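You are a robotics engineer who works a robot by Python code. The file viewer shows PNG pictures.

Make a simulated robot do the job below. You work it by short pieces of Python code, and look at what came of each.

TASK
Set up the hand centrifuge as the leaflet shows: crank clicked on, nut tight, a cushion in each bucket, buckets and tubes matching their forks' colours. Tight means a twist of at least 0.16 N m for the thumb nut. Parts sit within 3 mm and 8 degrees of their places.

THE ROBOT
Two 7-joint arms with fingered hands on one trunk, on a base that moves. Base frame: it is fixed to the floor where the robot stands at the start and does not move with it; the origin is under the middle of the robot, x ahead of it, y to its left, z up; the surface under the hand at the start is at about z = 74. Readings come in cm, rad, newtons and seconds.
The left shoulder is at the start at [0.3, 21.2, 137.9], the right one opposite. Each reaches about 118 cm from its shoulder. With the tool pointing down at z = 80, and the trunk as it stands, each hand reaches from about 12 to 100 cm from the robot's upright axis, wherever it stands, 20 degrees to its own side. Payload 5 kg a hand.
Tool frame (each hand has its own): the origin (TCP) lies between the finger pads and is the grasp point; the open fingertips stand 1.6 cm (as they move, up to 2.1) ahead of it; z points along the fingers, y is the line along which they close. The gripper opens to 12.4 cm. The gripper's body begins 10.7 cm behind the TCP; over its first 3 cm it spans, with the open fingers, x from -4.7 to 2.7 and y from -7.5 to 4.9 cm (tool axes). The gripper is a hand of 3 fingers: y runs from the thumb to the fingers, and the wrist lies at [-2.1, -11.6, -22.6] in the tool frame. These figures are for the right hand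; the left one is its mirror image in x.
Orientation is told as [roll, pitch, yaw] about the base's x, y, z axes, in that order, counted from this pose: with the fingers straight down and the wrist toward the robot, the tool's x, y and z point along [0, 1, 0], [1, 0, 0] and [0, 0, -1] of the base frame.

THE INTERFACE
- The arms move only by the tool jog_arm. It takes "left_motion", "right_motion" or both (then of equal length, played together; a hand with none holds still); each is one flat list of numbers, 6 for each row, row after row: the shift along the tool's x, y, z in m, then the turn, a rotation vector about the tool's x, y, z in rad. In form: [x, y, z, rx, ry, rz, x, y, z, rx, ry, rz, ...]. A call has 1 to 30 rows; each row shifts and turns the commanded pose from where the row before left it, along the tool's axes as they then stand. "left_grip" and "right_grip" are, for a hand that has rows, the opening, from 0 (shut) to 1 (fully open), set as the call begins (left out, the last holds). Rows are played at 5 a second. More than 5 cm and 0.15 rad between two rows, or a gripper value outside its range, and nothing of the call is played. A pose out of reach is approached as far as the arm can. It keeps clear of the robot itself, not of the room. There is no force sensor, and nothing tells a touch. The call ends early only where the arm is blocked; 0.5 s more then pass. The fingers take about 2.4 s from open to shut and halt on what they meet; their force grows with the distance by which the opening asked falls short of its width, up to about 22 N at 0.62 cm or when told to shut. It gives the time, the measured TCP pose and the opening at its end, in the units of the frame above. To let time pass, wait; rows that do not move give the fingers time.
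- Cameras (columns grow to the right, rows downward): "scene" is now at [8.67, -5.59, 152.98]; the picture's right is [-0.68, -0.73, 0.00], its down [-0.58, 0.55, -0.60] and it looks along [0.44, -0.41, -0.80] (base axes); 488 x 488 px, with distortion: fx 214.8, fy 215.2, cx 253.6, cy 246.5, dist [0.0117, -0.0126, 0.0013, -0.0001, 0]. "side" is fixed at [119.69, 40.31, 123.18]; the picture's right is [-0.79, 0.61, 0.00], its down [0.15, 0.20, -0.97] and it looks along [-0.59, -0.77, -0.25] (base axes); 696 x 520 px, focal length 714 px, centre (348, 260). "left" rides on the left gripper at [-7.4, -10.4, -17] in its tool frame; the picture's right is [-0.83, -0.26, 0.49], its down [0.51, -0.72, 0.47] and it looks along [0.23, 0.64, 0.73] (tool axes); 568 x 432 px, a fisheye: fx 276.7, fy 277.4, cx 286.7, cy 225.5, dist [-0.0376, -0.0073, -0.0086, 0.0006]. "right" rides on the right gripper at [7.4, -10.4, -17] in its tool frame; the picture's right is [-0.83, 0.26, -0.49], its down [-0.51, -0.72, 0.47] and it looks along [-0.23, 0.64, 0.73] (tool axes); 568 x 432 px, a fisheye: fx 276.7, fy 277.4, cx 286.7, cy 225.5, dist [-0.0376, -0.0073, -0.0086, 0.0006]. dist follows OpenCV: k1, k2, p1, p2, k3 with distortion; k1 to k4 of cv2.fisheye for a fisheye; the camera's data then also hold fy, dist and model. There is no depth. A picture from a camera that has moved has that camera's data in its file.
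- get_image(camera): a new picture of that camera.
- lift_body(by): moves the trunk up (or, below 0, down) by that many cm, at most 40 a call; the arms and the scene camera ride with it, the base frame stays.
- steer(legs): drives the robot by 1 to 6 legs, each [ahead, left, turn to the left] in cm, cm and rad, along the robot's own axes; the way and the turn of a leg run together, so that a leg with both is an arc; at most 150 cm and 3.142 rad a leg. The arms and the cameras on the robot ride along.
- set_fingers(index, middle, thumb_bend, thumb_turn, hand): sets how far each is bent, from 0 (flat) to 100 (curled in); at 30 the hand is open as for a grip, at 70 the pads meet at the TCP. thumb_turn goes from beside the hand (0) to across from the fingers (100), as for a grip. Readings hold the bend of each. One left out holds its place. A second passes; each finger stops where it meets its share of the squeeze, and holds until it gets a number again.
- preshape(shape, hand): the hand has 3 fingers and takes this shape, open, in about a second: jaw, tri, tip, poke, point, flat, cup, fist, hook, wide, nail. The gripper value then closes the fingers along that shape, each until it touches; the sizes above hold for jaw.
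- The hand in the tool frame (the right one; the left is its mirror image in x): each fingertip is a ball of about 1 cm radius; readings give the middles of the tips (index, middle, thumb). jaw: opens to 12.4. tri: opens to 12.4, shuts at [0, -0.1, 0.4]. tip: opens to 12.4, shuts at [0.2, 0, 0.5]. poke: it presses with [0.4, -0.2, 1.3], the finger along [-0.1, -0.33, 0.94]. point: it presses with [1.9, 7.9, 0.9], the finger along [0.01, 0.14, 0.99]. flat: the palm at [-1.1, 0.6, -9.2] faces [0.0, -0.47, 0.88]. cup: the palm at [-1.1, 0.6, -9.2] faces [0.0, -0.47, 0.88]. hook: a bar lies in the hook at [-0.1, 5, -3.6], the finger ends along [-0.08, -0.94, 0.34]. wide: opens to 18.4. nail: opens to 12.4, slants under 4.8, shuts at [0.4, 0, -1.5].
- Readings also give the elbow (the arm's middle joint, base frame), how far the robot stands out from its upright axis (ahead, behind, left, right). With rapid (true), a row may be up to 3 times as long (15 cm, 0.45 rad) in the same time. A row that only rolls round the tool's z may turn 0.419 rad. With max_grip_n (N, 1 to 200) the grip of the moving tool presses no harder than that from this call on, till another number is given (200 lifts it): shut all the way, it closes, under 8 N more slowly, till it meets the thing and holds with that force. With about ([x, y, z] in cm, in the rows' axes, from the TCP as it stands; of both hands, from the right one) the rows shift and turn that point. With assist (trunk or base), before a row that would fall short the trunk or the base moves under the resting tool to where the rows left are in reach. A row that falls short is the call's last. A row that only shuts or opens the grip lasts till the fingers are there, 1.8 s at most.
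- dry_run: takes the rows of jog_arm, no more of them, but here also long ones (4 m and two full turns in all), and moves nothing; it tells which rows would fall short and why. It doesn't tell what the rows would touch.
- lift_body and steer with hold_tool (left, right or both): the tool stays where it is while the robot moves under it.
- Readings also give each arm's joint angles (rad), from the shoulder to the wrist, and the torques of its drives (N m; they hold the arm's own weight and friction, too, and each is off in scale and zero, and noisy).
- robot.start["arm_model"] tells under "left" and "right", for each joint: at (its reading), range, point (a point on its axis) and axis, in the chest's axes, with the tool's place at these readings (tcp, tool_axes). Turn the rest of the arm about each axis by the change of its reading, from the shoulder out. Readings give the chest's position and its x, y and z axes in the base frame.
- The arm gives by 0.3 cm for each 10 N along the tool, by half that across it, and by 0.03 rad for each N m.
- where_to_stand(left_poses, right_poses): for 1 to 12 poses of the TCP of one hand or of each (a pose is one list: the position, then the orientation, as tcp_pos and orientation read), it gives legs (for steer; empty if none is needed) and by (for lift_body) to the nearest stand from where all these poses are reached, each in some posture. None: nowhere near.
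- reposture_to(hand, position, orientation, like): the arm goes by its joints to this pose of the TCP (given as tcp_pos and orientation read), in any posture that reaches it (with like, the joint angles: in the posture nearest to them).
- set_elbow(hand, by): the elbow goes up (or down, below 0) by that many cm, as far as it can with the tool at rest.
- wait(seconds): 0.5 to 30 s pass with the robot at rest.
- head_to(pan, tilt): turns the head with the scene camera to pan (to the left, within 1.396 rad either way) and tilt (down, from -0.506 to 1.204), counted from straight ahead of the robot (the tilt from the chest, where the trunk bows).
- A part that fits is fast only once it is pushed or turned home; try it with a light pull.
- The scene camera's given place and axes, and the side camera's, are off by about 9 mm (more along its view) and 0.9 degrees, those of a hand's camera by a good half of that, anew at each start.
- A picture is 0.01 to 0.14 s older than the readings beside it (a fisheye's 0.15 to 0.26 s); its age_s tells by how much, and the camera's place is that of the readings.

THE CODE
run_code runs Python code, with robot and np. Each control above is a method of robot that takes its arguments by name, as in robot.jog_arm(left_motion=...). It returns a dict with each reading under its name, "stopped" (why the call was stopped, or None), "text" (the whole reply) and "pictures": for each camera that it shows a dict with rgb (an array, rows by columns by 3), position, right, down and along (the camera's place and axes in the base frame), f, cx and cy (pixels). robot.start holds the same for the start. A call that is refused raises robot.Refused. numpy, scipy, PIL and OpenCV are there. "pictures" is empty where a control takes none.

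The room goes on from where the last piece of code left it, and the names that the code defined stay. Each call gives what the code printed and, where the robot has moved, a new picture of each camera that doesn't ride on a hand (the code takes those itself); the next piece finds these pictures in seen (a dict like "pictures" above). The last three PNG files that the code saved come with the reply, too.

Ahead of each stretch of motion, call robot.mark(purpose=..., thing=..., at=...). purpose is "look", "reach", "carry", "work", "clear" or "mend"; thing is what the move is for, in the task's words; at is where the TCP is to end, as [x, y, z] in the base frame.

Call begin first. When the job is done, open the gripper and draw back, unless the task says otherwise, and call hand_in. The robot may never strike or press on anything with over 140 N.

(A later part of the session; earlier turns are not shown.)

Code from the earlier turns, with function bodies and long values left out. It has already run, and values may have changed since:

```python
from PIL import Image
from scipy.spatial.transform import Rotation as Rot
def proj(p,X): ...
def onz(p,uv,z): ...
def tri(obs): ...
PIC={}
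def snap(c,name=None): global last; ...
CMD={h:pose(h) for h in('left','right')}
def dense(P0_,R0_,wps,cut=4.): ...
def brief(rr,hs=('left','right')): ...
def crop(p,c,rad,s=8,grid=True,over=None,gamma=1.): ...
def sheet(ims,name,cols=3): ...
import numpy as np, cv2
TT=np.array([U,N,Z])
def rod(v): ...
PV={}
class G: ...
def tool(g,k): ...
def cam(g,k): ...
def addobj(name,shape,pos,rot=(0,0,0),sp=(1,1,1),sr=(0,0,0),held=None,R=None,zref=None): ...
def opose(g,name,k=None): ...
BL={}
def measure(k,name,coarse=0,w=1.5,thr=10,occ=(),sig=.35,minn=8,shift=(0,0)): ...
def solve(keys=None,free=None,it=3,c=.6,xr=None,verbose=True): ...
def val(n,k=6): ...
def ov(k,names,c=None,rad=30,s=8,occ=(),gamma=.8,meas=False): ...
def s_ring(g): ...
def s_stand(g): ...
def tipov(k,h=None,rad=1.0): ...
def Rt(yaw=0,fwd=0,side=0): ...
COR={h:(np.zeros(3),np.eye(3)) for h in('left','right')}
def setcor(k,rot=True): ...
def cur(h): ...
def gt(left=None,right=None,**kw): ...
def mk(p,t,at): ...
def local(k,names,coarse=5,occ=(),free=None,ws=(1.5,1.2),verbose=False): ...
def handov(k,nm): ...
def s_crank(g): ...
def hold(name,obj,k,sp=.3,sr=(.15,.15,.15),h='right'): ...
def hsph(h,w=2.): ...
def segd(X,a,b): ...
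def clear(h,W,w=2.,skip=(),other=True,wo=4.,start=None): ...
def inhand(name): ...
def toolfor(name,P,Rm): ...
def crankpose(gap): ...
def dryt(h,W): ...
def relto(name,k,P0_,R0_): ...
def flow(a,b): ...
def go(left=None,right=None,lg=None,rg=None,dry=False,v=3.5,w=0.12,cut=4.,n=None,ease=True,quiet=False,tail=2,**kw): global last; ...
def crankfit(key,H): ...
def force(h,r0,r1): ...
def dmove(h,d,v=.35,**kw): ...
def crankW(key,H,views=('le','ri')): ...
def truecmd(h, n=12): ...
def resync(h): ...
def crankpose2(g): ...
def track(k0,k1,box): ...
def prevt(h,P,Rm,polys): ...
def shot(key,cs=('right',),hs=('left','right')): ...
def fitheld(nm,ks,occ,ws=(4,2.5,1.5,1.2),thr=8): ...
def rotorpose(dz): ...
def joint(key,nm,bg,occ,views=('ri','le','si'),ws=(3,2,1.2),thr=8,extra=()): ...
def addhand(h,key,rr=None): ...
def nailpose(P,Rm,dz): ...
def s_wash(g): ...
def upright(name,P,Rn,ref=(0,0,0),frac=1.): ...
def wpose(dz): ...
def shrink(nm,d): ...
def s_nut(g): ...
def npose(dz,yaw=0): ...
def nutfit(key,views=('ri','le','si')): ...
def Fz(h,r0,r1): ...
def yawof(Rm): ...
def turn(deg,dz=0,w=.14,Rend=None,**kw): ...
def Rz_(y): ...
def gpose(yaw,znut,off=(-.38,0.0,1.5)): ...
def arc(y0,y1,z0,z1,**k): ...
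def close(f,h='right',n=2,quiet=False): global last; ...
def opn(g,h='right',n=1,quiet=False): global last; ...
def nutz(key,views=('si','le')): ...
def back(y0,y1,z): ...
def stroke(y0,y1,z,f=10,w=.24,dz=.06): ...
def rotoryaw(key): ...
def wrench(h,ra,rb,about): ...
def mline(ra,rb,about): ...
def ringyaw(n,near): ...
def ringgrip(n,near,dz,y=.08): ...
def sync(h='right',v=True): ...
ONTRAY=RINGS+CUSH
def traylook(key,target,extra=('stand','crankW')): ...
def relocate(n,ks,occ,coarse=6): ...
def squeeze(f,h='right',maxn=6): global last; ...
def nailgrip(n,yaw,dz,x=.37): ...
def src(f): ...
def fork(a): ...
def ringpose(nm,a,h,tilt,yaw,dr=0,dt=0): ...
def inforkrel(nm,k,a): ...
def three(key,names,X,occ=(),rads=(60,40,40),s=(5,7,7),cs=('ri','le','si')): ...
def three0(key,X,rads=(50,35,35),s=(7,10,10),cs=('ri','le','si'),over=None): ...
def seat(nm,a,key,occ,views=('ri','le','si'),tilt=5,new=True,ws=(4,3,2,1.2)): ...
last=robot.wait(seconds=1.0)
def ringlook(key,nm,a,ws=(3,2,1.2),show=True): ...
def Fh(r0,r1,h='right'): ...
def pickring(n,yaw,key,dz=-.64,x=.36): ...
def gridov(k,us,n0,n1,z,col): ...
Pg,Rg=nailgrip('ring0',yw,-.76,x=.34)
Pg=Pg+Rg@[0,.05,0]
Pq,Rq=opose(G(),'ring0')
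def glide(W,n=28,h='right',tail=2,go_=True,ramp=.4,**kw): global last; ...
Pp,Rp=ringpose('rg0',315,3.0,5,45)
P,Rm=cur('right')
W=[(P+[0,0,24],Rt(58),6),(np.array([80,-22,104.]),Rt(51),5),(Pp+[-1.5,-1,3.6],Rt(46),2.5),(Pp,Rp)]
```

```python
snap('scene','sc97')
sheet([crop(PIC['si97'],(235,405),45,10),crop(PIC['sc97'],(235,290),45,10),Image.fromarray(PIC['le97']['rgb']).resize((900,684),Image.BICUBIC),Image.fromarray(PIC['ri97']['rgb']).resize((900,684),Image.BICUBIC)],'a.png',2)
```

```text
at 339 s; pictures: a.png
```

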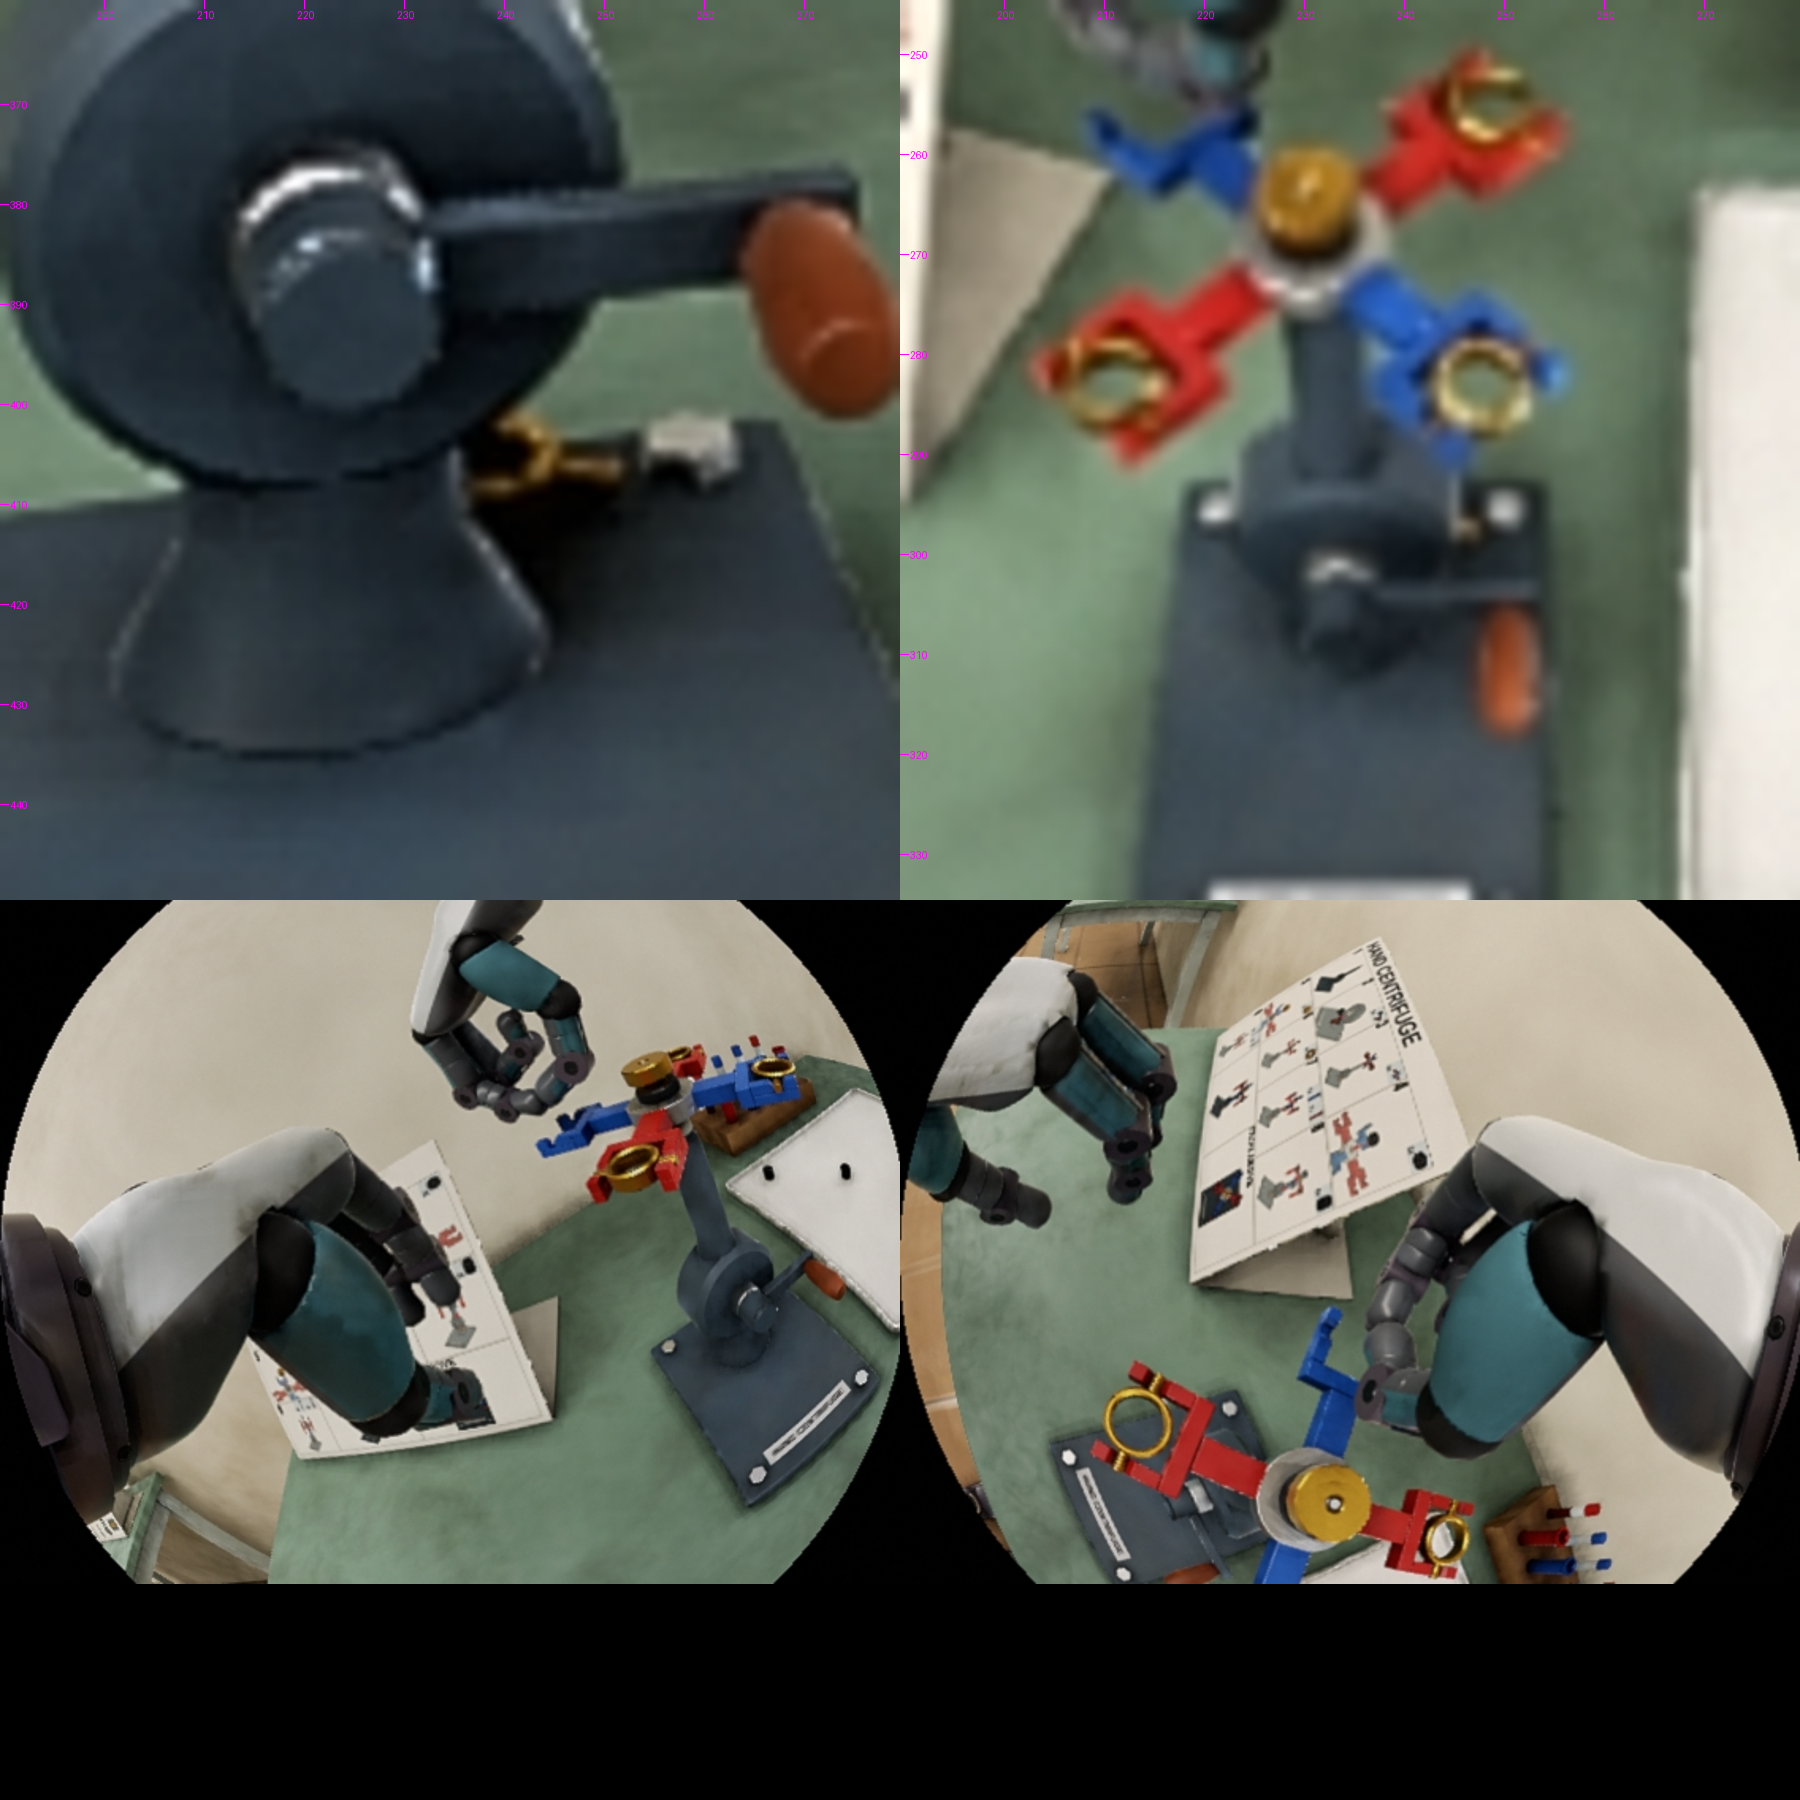

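```python
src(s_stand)
print(opose(G(),'stand'))
print({k:round(float(PV[k]),3) for k in PV if '.' not in k})
g=G()
o=[(cam(g,'si97'),(251.5,406.3)),(cam(g,'sc97'),(247.2,297.5))]
try: print(tri(o))
except Exception as ex: print(ex)
for z in(75.5,75.9,76.3): print(z,onz(cam(g,'si97'),np.array([[251.5,406.3],[245,405.5],[259,404]]),z))
sheet([ov('si97',['stand'],c=(235,405),rad=45,s=10),ov('sc97',['stand'],c=(235,300),rad=30,s=15),crop(PIC['si97'],(245,405),18,25,gamma=.6),crop(PIC['sc97'],(245,297),12,36,gamma=.6)],'a.png',2)
```

```text
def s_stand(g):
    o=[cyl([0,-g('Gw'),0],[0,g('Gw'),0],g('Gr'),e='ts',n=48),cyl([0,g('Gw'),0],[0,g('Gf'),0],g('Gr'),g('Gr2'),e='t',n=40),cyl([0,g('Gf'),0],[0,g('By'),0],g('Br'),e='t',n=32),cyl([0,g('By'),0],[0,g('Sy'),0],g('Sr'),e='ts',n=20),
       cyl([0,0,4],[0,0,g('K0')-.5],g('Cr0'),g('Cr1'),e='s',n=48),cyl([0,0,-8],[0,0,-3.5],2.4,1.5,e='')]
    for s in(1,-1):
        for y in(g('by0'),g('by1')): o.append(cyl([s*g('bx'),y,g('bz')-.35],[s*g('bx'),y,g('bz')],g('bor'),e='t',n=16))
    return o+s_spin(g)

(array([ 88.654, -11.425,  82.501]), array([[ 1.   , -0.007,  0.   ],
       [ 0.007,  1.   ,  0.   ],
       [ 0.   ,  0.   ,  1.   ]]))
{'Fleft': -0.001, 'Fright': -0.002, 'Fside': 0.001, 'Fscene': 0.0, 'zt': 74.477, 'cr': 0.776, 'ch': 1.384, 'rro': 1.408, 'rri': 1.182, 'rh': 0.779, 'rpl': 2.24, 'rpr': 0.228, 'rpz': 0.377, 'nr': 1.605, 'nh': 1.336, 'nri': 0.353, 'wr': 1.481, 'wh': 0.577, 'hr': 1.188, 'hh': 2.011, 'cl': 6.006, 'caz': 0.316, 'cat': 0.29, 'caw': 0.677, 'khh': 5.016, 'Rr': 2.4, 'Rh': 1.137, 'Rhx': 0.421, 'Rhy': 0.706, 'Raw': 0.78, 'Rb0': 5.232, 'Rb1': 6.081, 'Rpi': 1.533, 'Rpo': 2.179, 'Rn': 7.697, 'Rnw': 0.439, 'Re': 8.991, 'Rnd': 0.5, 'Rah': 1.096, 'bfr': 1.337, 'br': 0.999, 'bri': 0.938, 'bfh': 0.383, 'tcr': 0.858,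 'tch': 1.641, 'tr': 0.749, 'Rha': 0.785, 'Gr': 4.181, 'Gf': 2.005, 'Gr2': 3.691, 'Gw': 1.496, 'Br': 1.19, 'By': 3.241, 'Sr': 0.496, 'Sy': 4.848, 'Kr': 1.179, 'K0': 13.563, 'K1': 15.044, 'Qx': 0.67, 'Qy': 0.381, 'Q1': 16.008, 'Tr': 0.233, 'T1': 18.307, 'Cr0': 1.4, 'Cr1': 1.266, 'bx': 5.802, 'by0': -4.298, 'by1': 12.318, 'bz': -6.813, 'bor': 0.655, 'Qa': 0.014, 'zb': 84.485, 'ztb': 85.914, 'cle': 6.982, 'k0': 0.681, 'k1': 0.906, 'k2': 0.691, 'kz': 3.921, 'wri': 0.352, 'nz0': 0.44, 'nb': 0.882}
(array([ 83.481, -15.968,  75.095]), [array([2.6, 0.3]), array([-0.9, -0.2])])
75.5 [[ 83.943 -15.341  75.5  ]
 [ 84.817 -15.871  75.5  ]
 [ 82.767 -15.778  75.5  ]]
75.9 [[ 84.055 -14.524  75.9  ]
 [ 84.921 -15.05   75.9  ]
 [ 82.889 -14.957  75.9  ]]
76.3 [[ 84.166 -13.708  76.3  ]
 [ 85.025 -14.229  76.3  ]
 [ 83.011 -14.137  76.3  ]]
at 339 s; pictures: a.png
```

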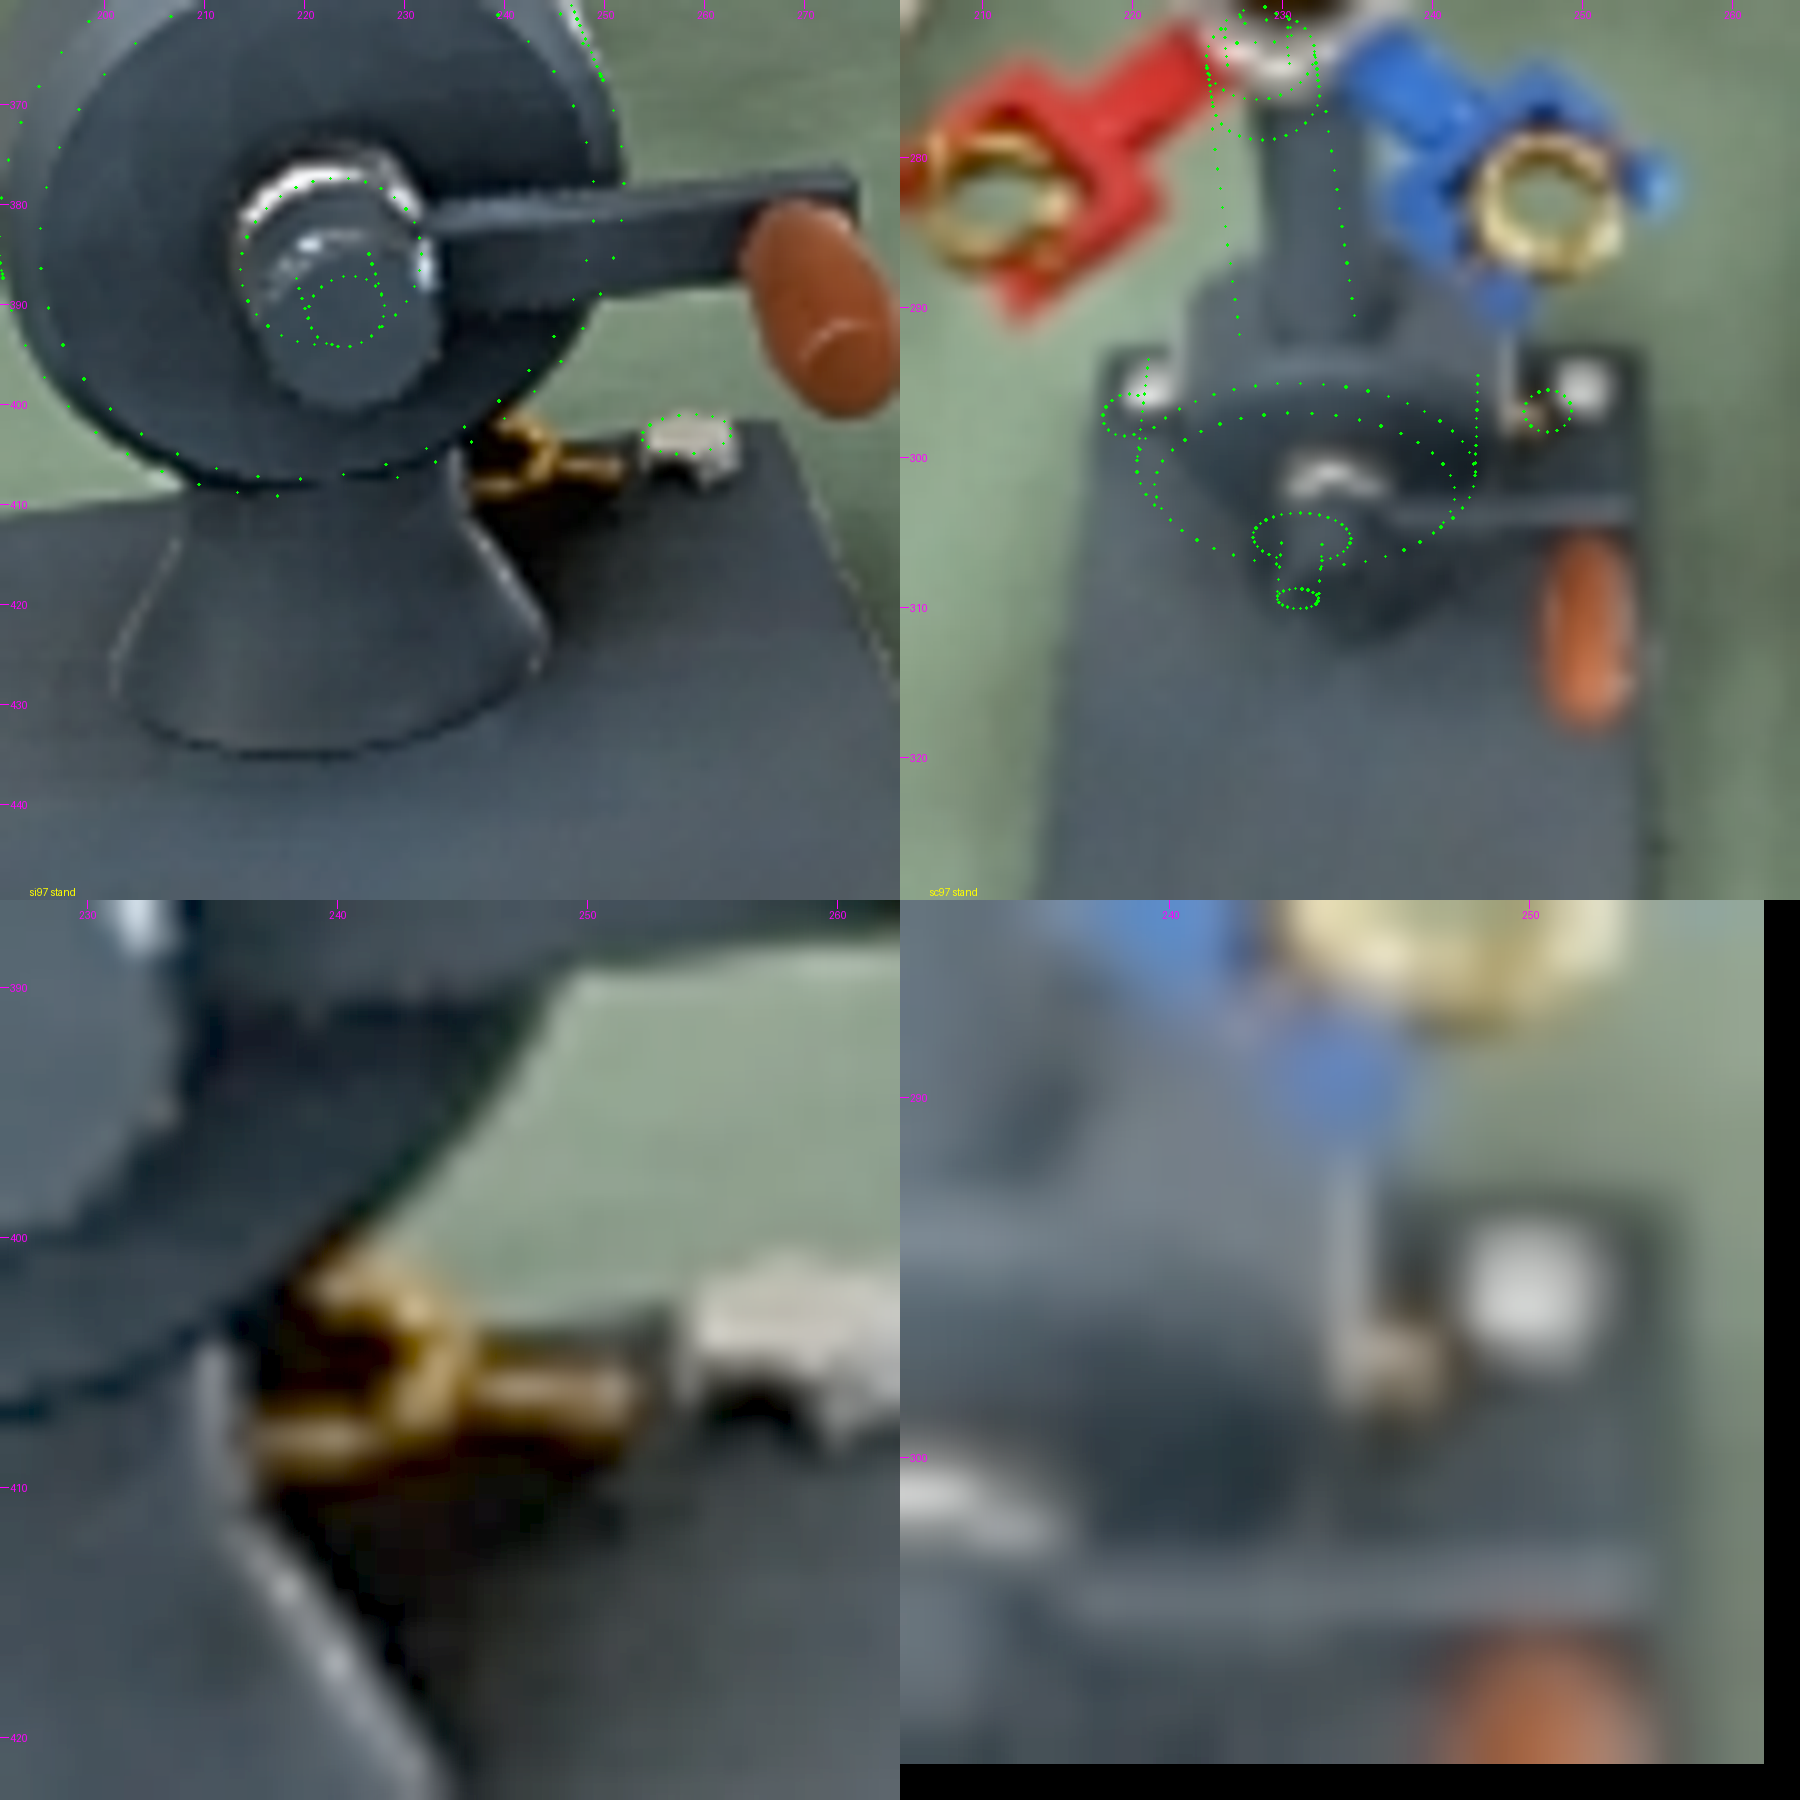

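```python
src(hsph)
PL=75.31
Rr_=rod([0,0,np.radians(157)])
addobj('rS',s_ring,[86.1,-15.9,PL],sp=(1,1,.1),sr=(0,0,.5),R=Rr_)
P,Rm=cur('right')
Rh=rod([np.radians(8),0,0])@Rt(78)
tipP=np.array([1.9,7.9,-.05])
Ph=np.array([80,-26,84.])-Rh@tipP
print(Ph,Rh)
W=[(P+[-1,-1.5,4.],Rm,2),(np.array([75,-27,103]),Rt(66),6),(Ph,Rh)]
clear('right',W[1:],w=1,start=W[0][:2]);gt(right=W,dry=True)
Pe=np.array([86.1,-15.9,76.3])-Rh@tipP
print(dryt('right',W+[(Pe,Rh),(Pe+[0,-5,-1.2],Rh),(np.array([83,-33,75.1])-Rt(55)@tipP,Rt(55))]))
```

```text
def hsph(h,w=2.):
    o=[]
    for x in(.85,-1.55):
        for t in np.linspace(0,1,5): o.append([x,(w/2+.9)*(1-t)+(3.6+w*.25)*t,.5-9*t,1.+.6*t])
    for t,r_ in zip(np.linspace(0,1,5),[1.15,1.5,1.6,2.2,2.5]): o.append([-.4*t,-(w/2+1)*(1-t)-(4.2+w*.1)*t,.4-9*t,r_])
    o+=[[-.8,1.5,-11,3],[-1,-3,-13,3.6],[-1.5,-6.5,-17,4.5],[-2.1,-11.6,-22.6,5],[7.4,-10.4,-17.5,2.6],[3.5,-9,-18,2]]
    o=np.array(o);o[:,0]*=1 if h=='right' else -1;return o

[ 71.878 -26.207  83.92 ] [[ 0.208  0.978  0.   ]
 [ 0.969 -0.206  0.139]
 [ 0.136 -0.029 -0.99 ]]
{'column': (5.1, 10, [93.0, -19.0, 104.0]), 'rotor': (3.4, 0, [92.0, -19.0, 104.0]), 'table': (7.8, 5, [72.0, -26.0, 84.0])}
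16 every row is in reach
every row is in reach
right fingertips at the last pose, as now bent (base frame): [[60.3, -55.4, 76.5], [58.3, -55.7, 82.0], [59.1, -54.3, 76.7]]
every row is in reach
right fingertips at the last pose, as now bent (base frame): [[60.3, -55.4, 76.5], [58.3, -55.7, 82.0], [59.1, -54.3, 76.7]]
at 339 s; pictures: scene, side
```

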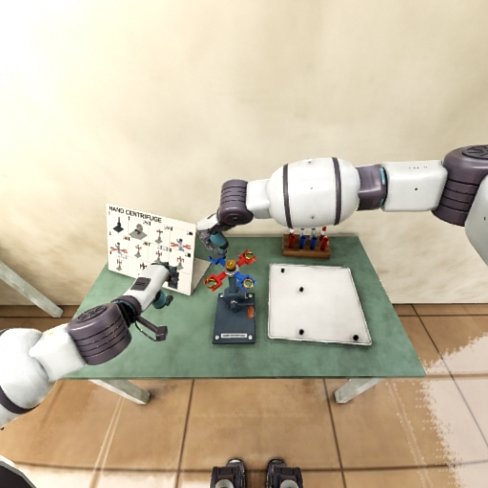

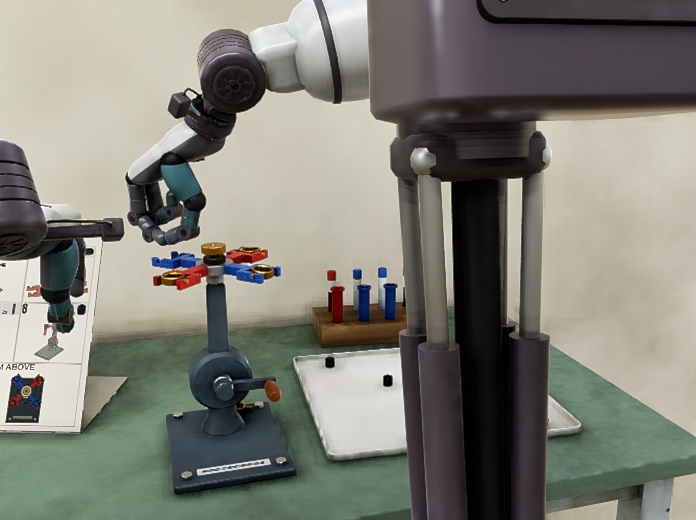

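```python
mk('mend','trunnion ring',Ph)
gt(right=W,tail=0,max_grip_n=200)
last=robot.preshape(shape='point',hand='right')
last=robot.wait(seconds=.8)
print(last['right_fingertips'],last['right_bend'])
shot(98,('right','left','side'))
X=np.array([86.1,-15.9,75.7])
sheet([Image.fromarray(PIC['ri98']['rgb']).resize((1136,864),Image.BICUBIC),crop(PIC['ri98'],proj(cam(G(),'ri98'),X[None])[0],43,10,gamma=.7),crop(PIC['si98'],(310,290),(140,108),4),crop(PIC['le98'],(480,180),86,5)],'a.png',2)
```

```text
t=342.2 stopped=None
 right un=[ 71.82 -26.19  84.  ] err=[-0.03 -0.01  0.  ] rerr=[-0.    -0.002  0.002] w=0.00 bend=[76.0, 100.0, 55.0, 100.0] q=[ 1.31  0.59 -1.63  1.27  1.94 -0.86 -0.92] elb=[ 36.   4. 122.] 
[[1.88, 7.78, -0.02], [-1.4, -0.87, -6.88], [2.3, 3.64, -3.31]] [28.0, 100.0, 100.0, 87.0]
at 345 s; pictures: scene, side
```

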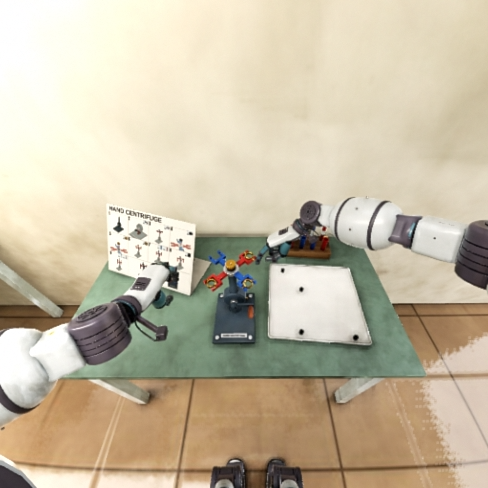

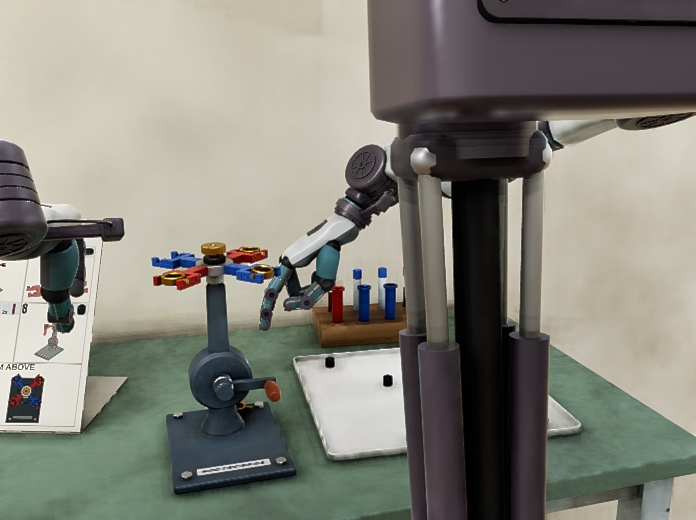

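View /workdir/runs/start0/a.png

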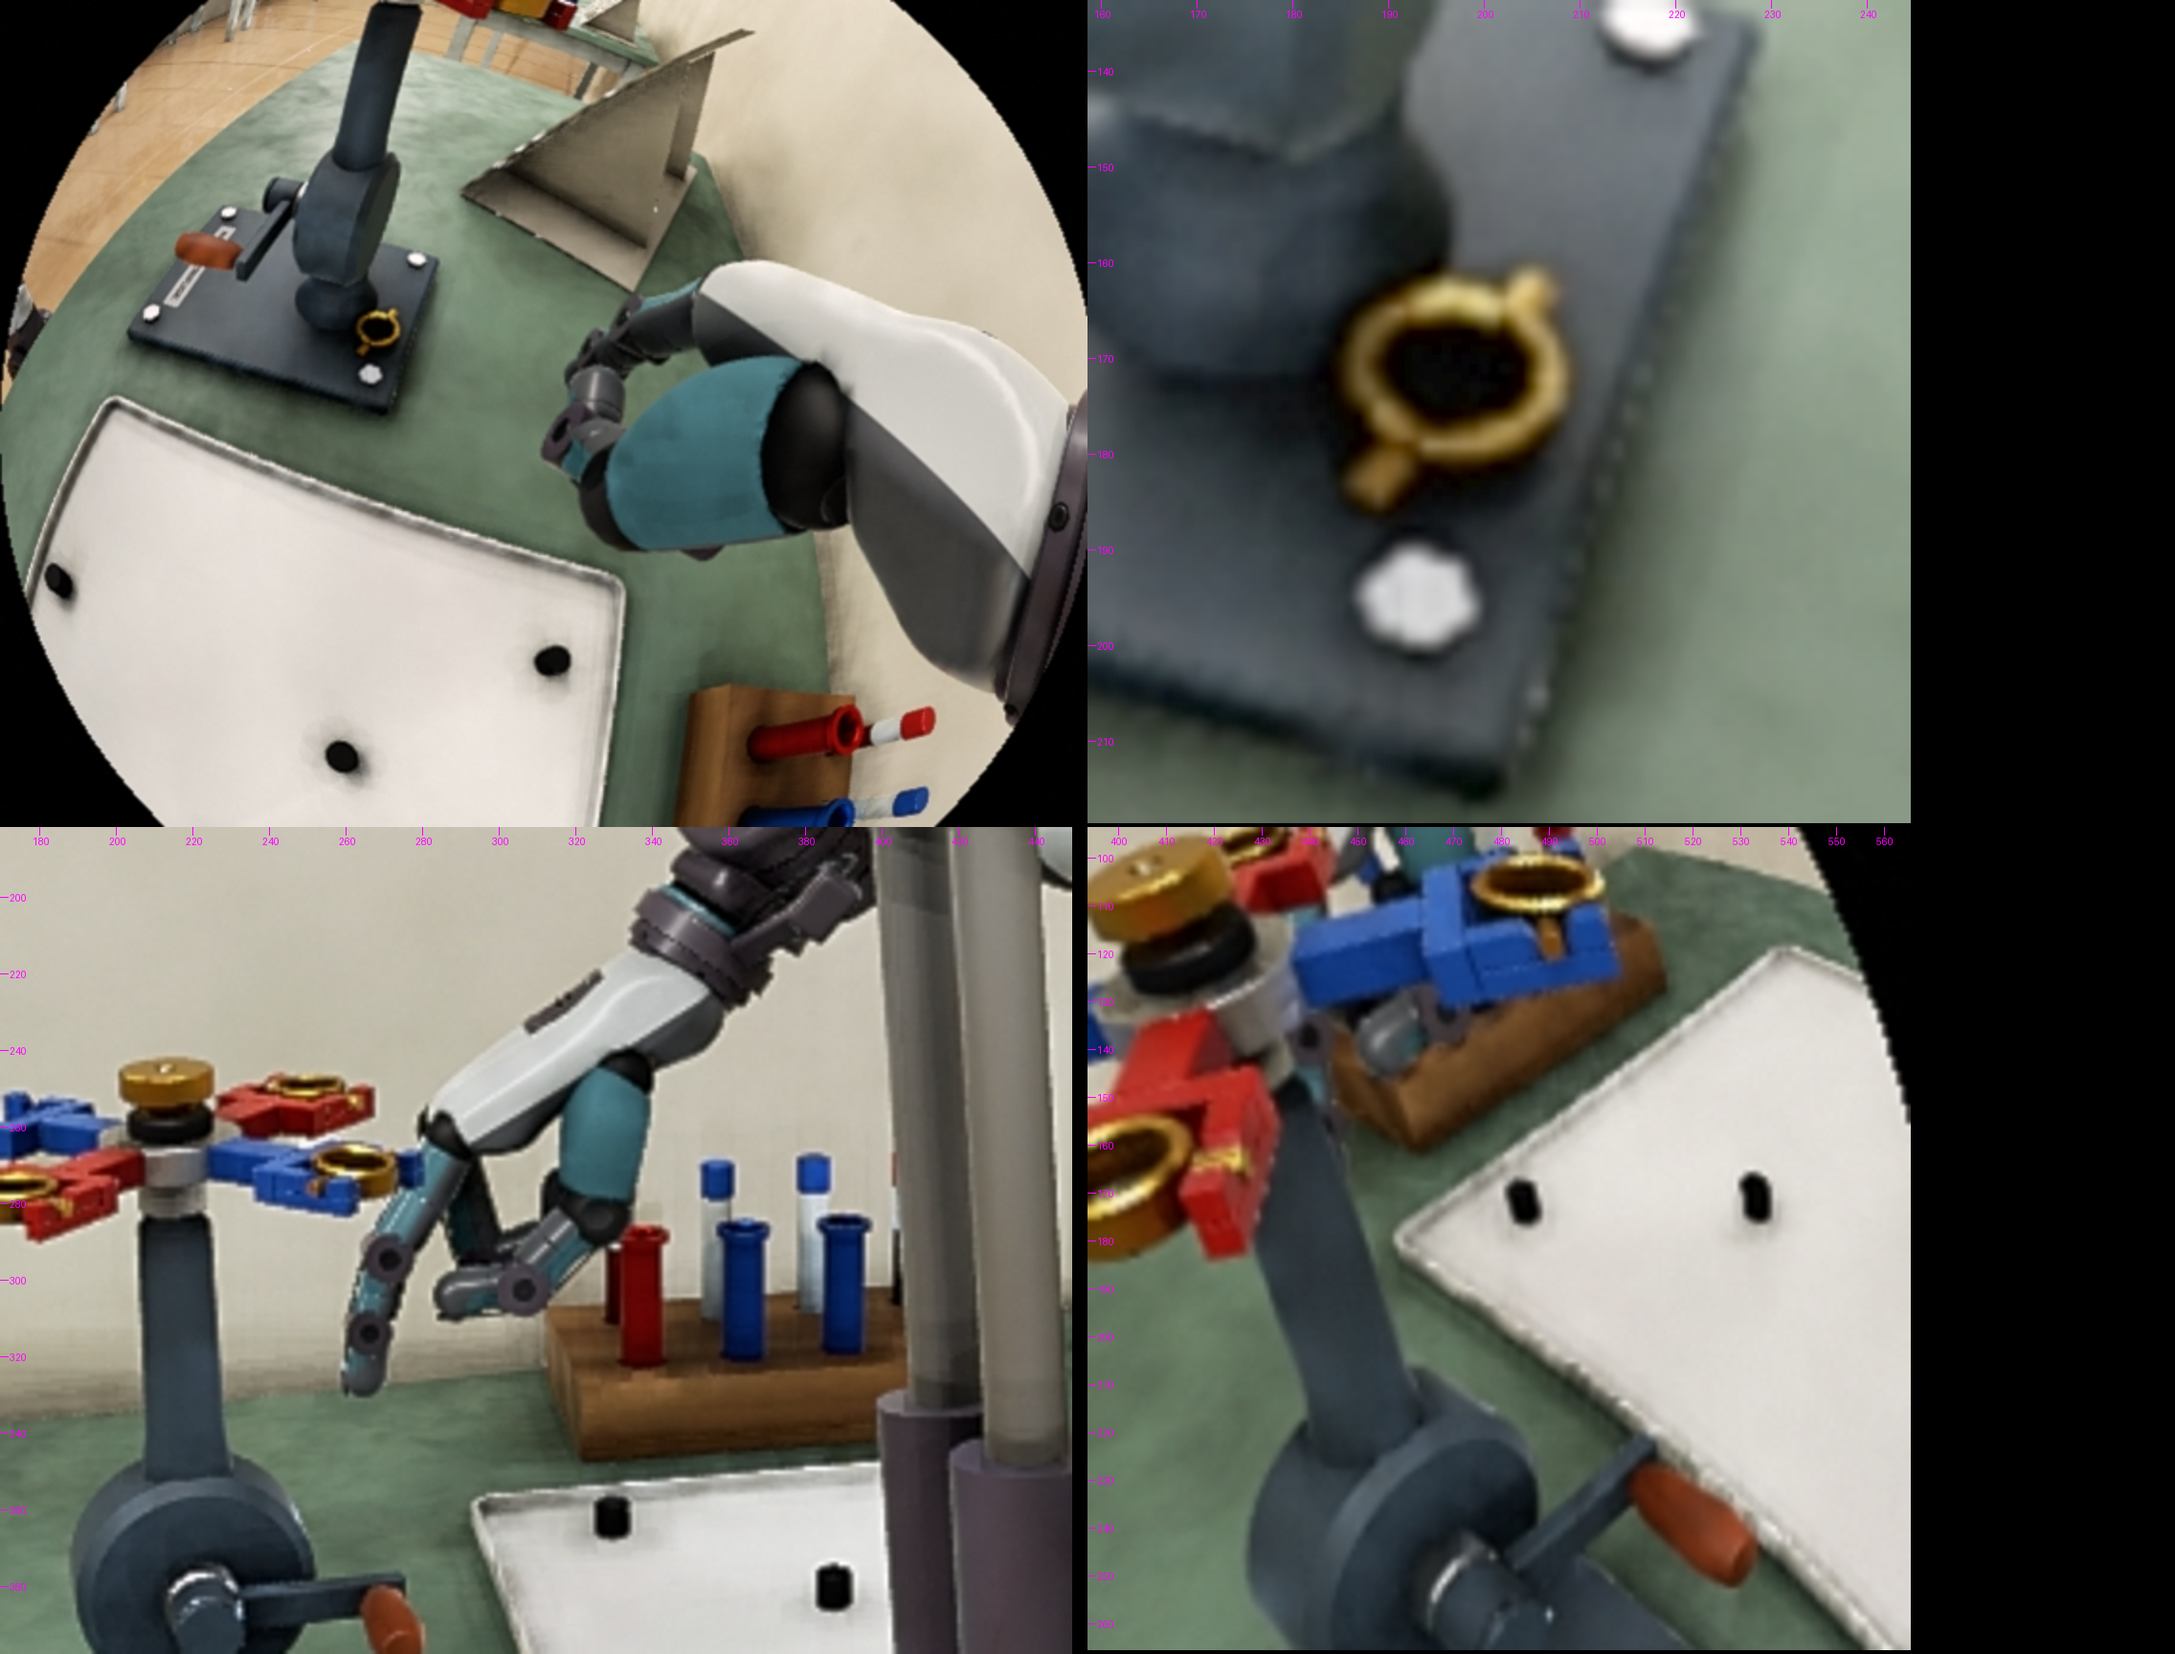

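```python
PV['rS.0']=86.1;PV['rS.1']=-15.3;PV['rS.5']=np.radians(10)
local('ri98',['stand','cush0','cush1','cush2','crankW','buck0','tube0'],coarse=3)
for w in(4,3,2,1.2):
    measure('ri98','rS',w=w);measure('si97','rS',w=w,occ=['stand'])
    solve([k for k in BL if k[1]=='rS'],lambda n:n.startswith('rS.'),verbose=False)
Pq,Rq=opose(G(),'rS');print(Pq,np.degrees(np.arctan2(Rq[1,0],Rq[0,0])),val('Tri98'))
g=G();c=cam(g,'ri98')
for z in(75.3,74.1):print(z,onz(c,np.array([[203,212],[228.5,136],[216.5,171]]),z))
print('corner bottom',[onz(c,np.array([[202,216.]]),z) for z in(74,74.1,74.3)])
box_=lambda z:np.array([[u,n,z] for u in np.linspace(81.6,95.7,15) for n in(-17.0,2.2)]+[[u,n,z] for n in np.linspace(-17,2.2,20) for u in(81.6,95.7)])
o=lambda k:[(proj(cam(g,k),box_(75.3)),(255,0,0)),(proj(cam(g,k),box_(74.1)),(0,255,255))]+tipov(k,'right')
sheet([ov('ri98',['rS'],c=(200,172),rad=35,s=12),crop(PIC['ri98'],(190,172),52,8,over=o('ri98')),crop(PIC['si98'],(235,440),70,6,over=o('si98')),crop(PIC['si98'],(275,305),35,12,over=tipov('si98','right',.9))],'a.png',2)
```

```text
[ 86.289 -15.225  75.248] 173.71251291126737 [-0.004  0.011 -0.022  0.002  0.     0.001]
75.3 [[ 81.283 -17.426  75.3  ]
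 [ 95.47  -17.201  75.3  ]
 [ 87.951 -17.373  75.3  ]]
74.1 [[ 82.112 -17.354  74.1  ]
 [ 96.955 -17.119  74.1  ]
 [ 89.088 -17.299  74.1  ]]
corner bottom [array([[ 81.595, -17.38 ,  74.   ]]), array([[ 81.528, -17.386,  74.1  ]]), array([[ 81.394, -17.397,  74.3  ]])]
at 345 s; pictures: a.png
```

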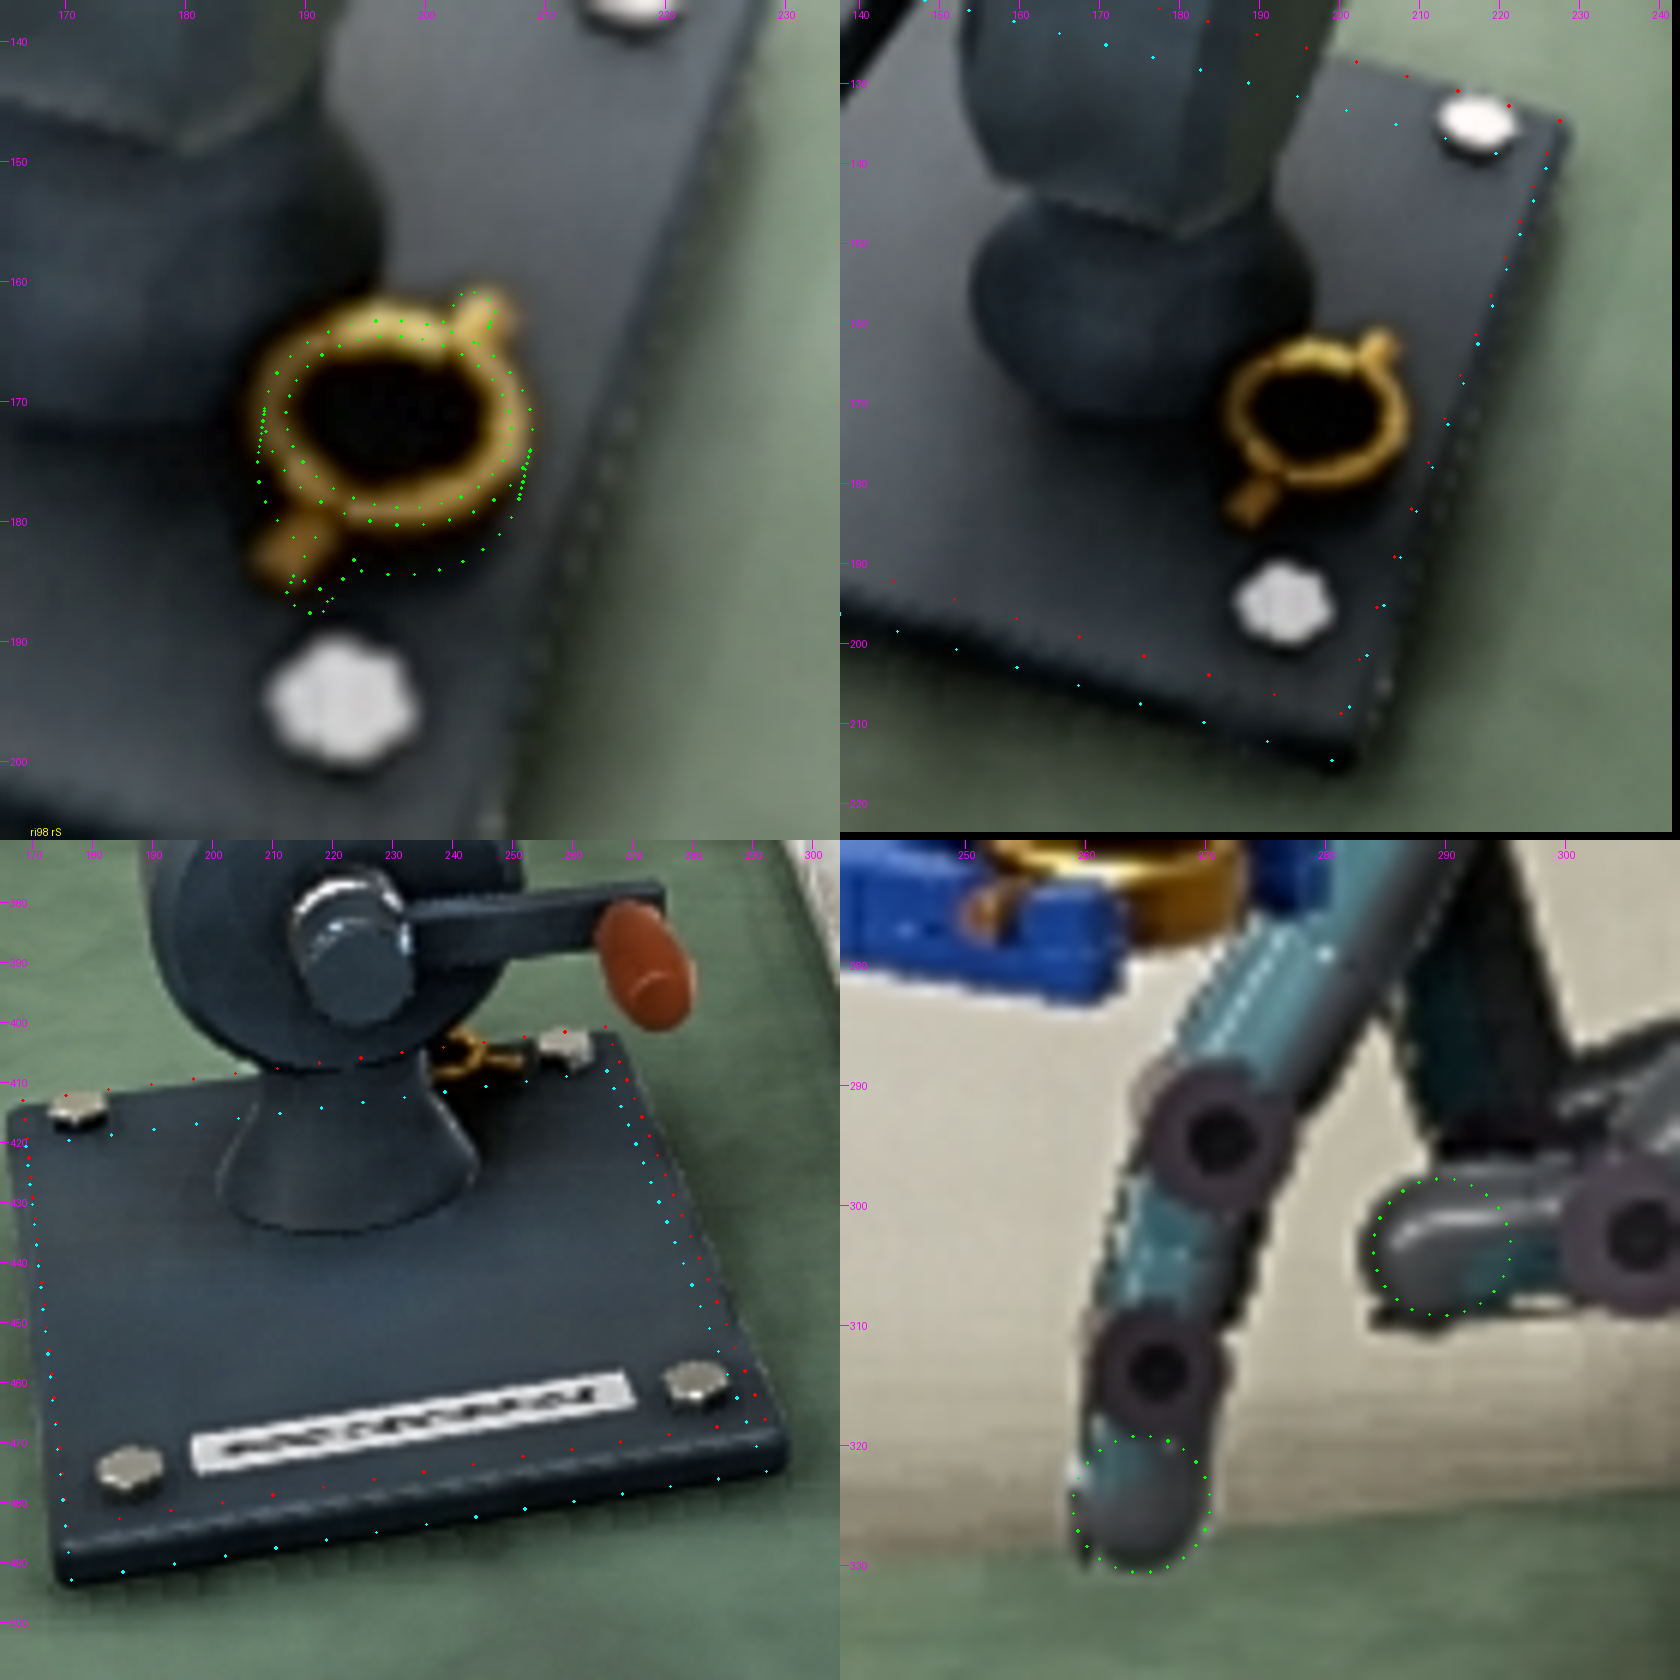

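```python
setcor('ri98')
tipP=np.array([1.85,7.83,-.02])
def tp(u,n,z,R_=None,cut=None):
    R_=Rh if R_ is None else R_
    return (np.array([u,n,z])-R_@tipP,R_)+(() if cut is None else (cut,))
r0=last
mk('mend','trunnion ring',tp(86.28,-15.3,76.3)[0])
gt(right=[tp(85.3,-19,79.6,cut=2),tp(86.28,-15.35,78.2,cut=.7),tp(86.28,-15.3,77.3)],v=2,tail=2)
shot(99,('right','side'))
local('ri99',['stand','cush1','cush2','crankW'],coarse=3)
g=G();P,Rm=tool(g,'ri99');print('tip',P+Rm@tipP,last['right_fingertips'])
sheet([crop(PIC['ri99'],proj(cam(g,'ri99'),X[None])[0],45,10,gamma=.7,over=tipov('ri99','right',.9)),crop(PIC['si99'],(245,390),45,10,gamma=.7,over=tipov('si99','right',.9))],'a.png',2)
```

```text
cor right [ 0.035 -0.054 -0.013] [0.002 0.    0.001]
t=346.9 stopped=None
 right un=[ 78.39 -15.4   77.46] err=[0.19 0.02 0.19] rerr=[-0.     0.004  0.001] w=11.91 bend=[28.0, 100.0, 100.0, 87.0] q=[ 1.26  0.6  -1.77  1.5   1.74 -0.63 -0.66] elb=[ 35.   5. 120.] 
tip [ 86.31  -15.232  77.355] [[1.88, 7.78, -0.02], [-1.4, -0.87, -6.88], [2.3, 3.64, -3.31]]
at 347 s; pictures: scene, side, a.png
```

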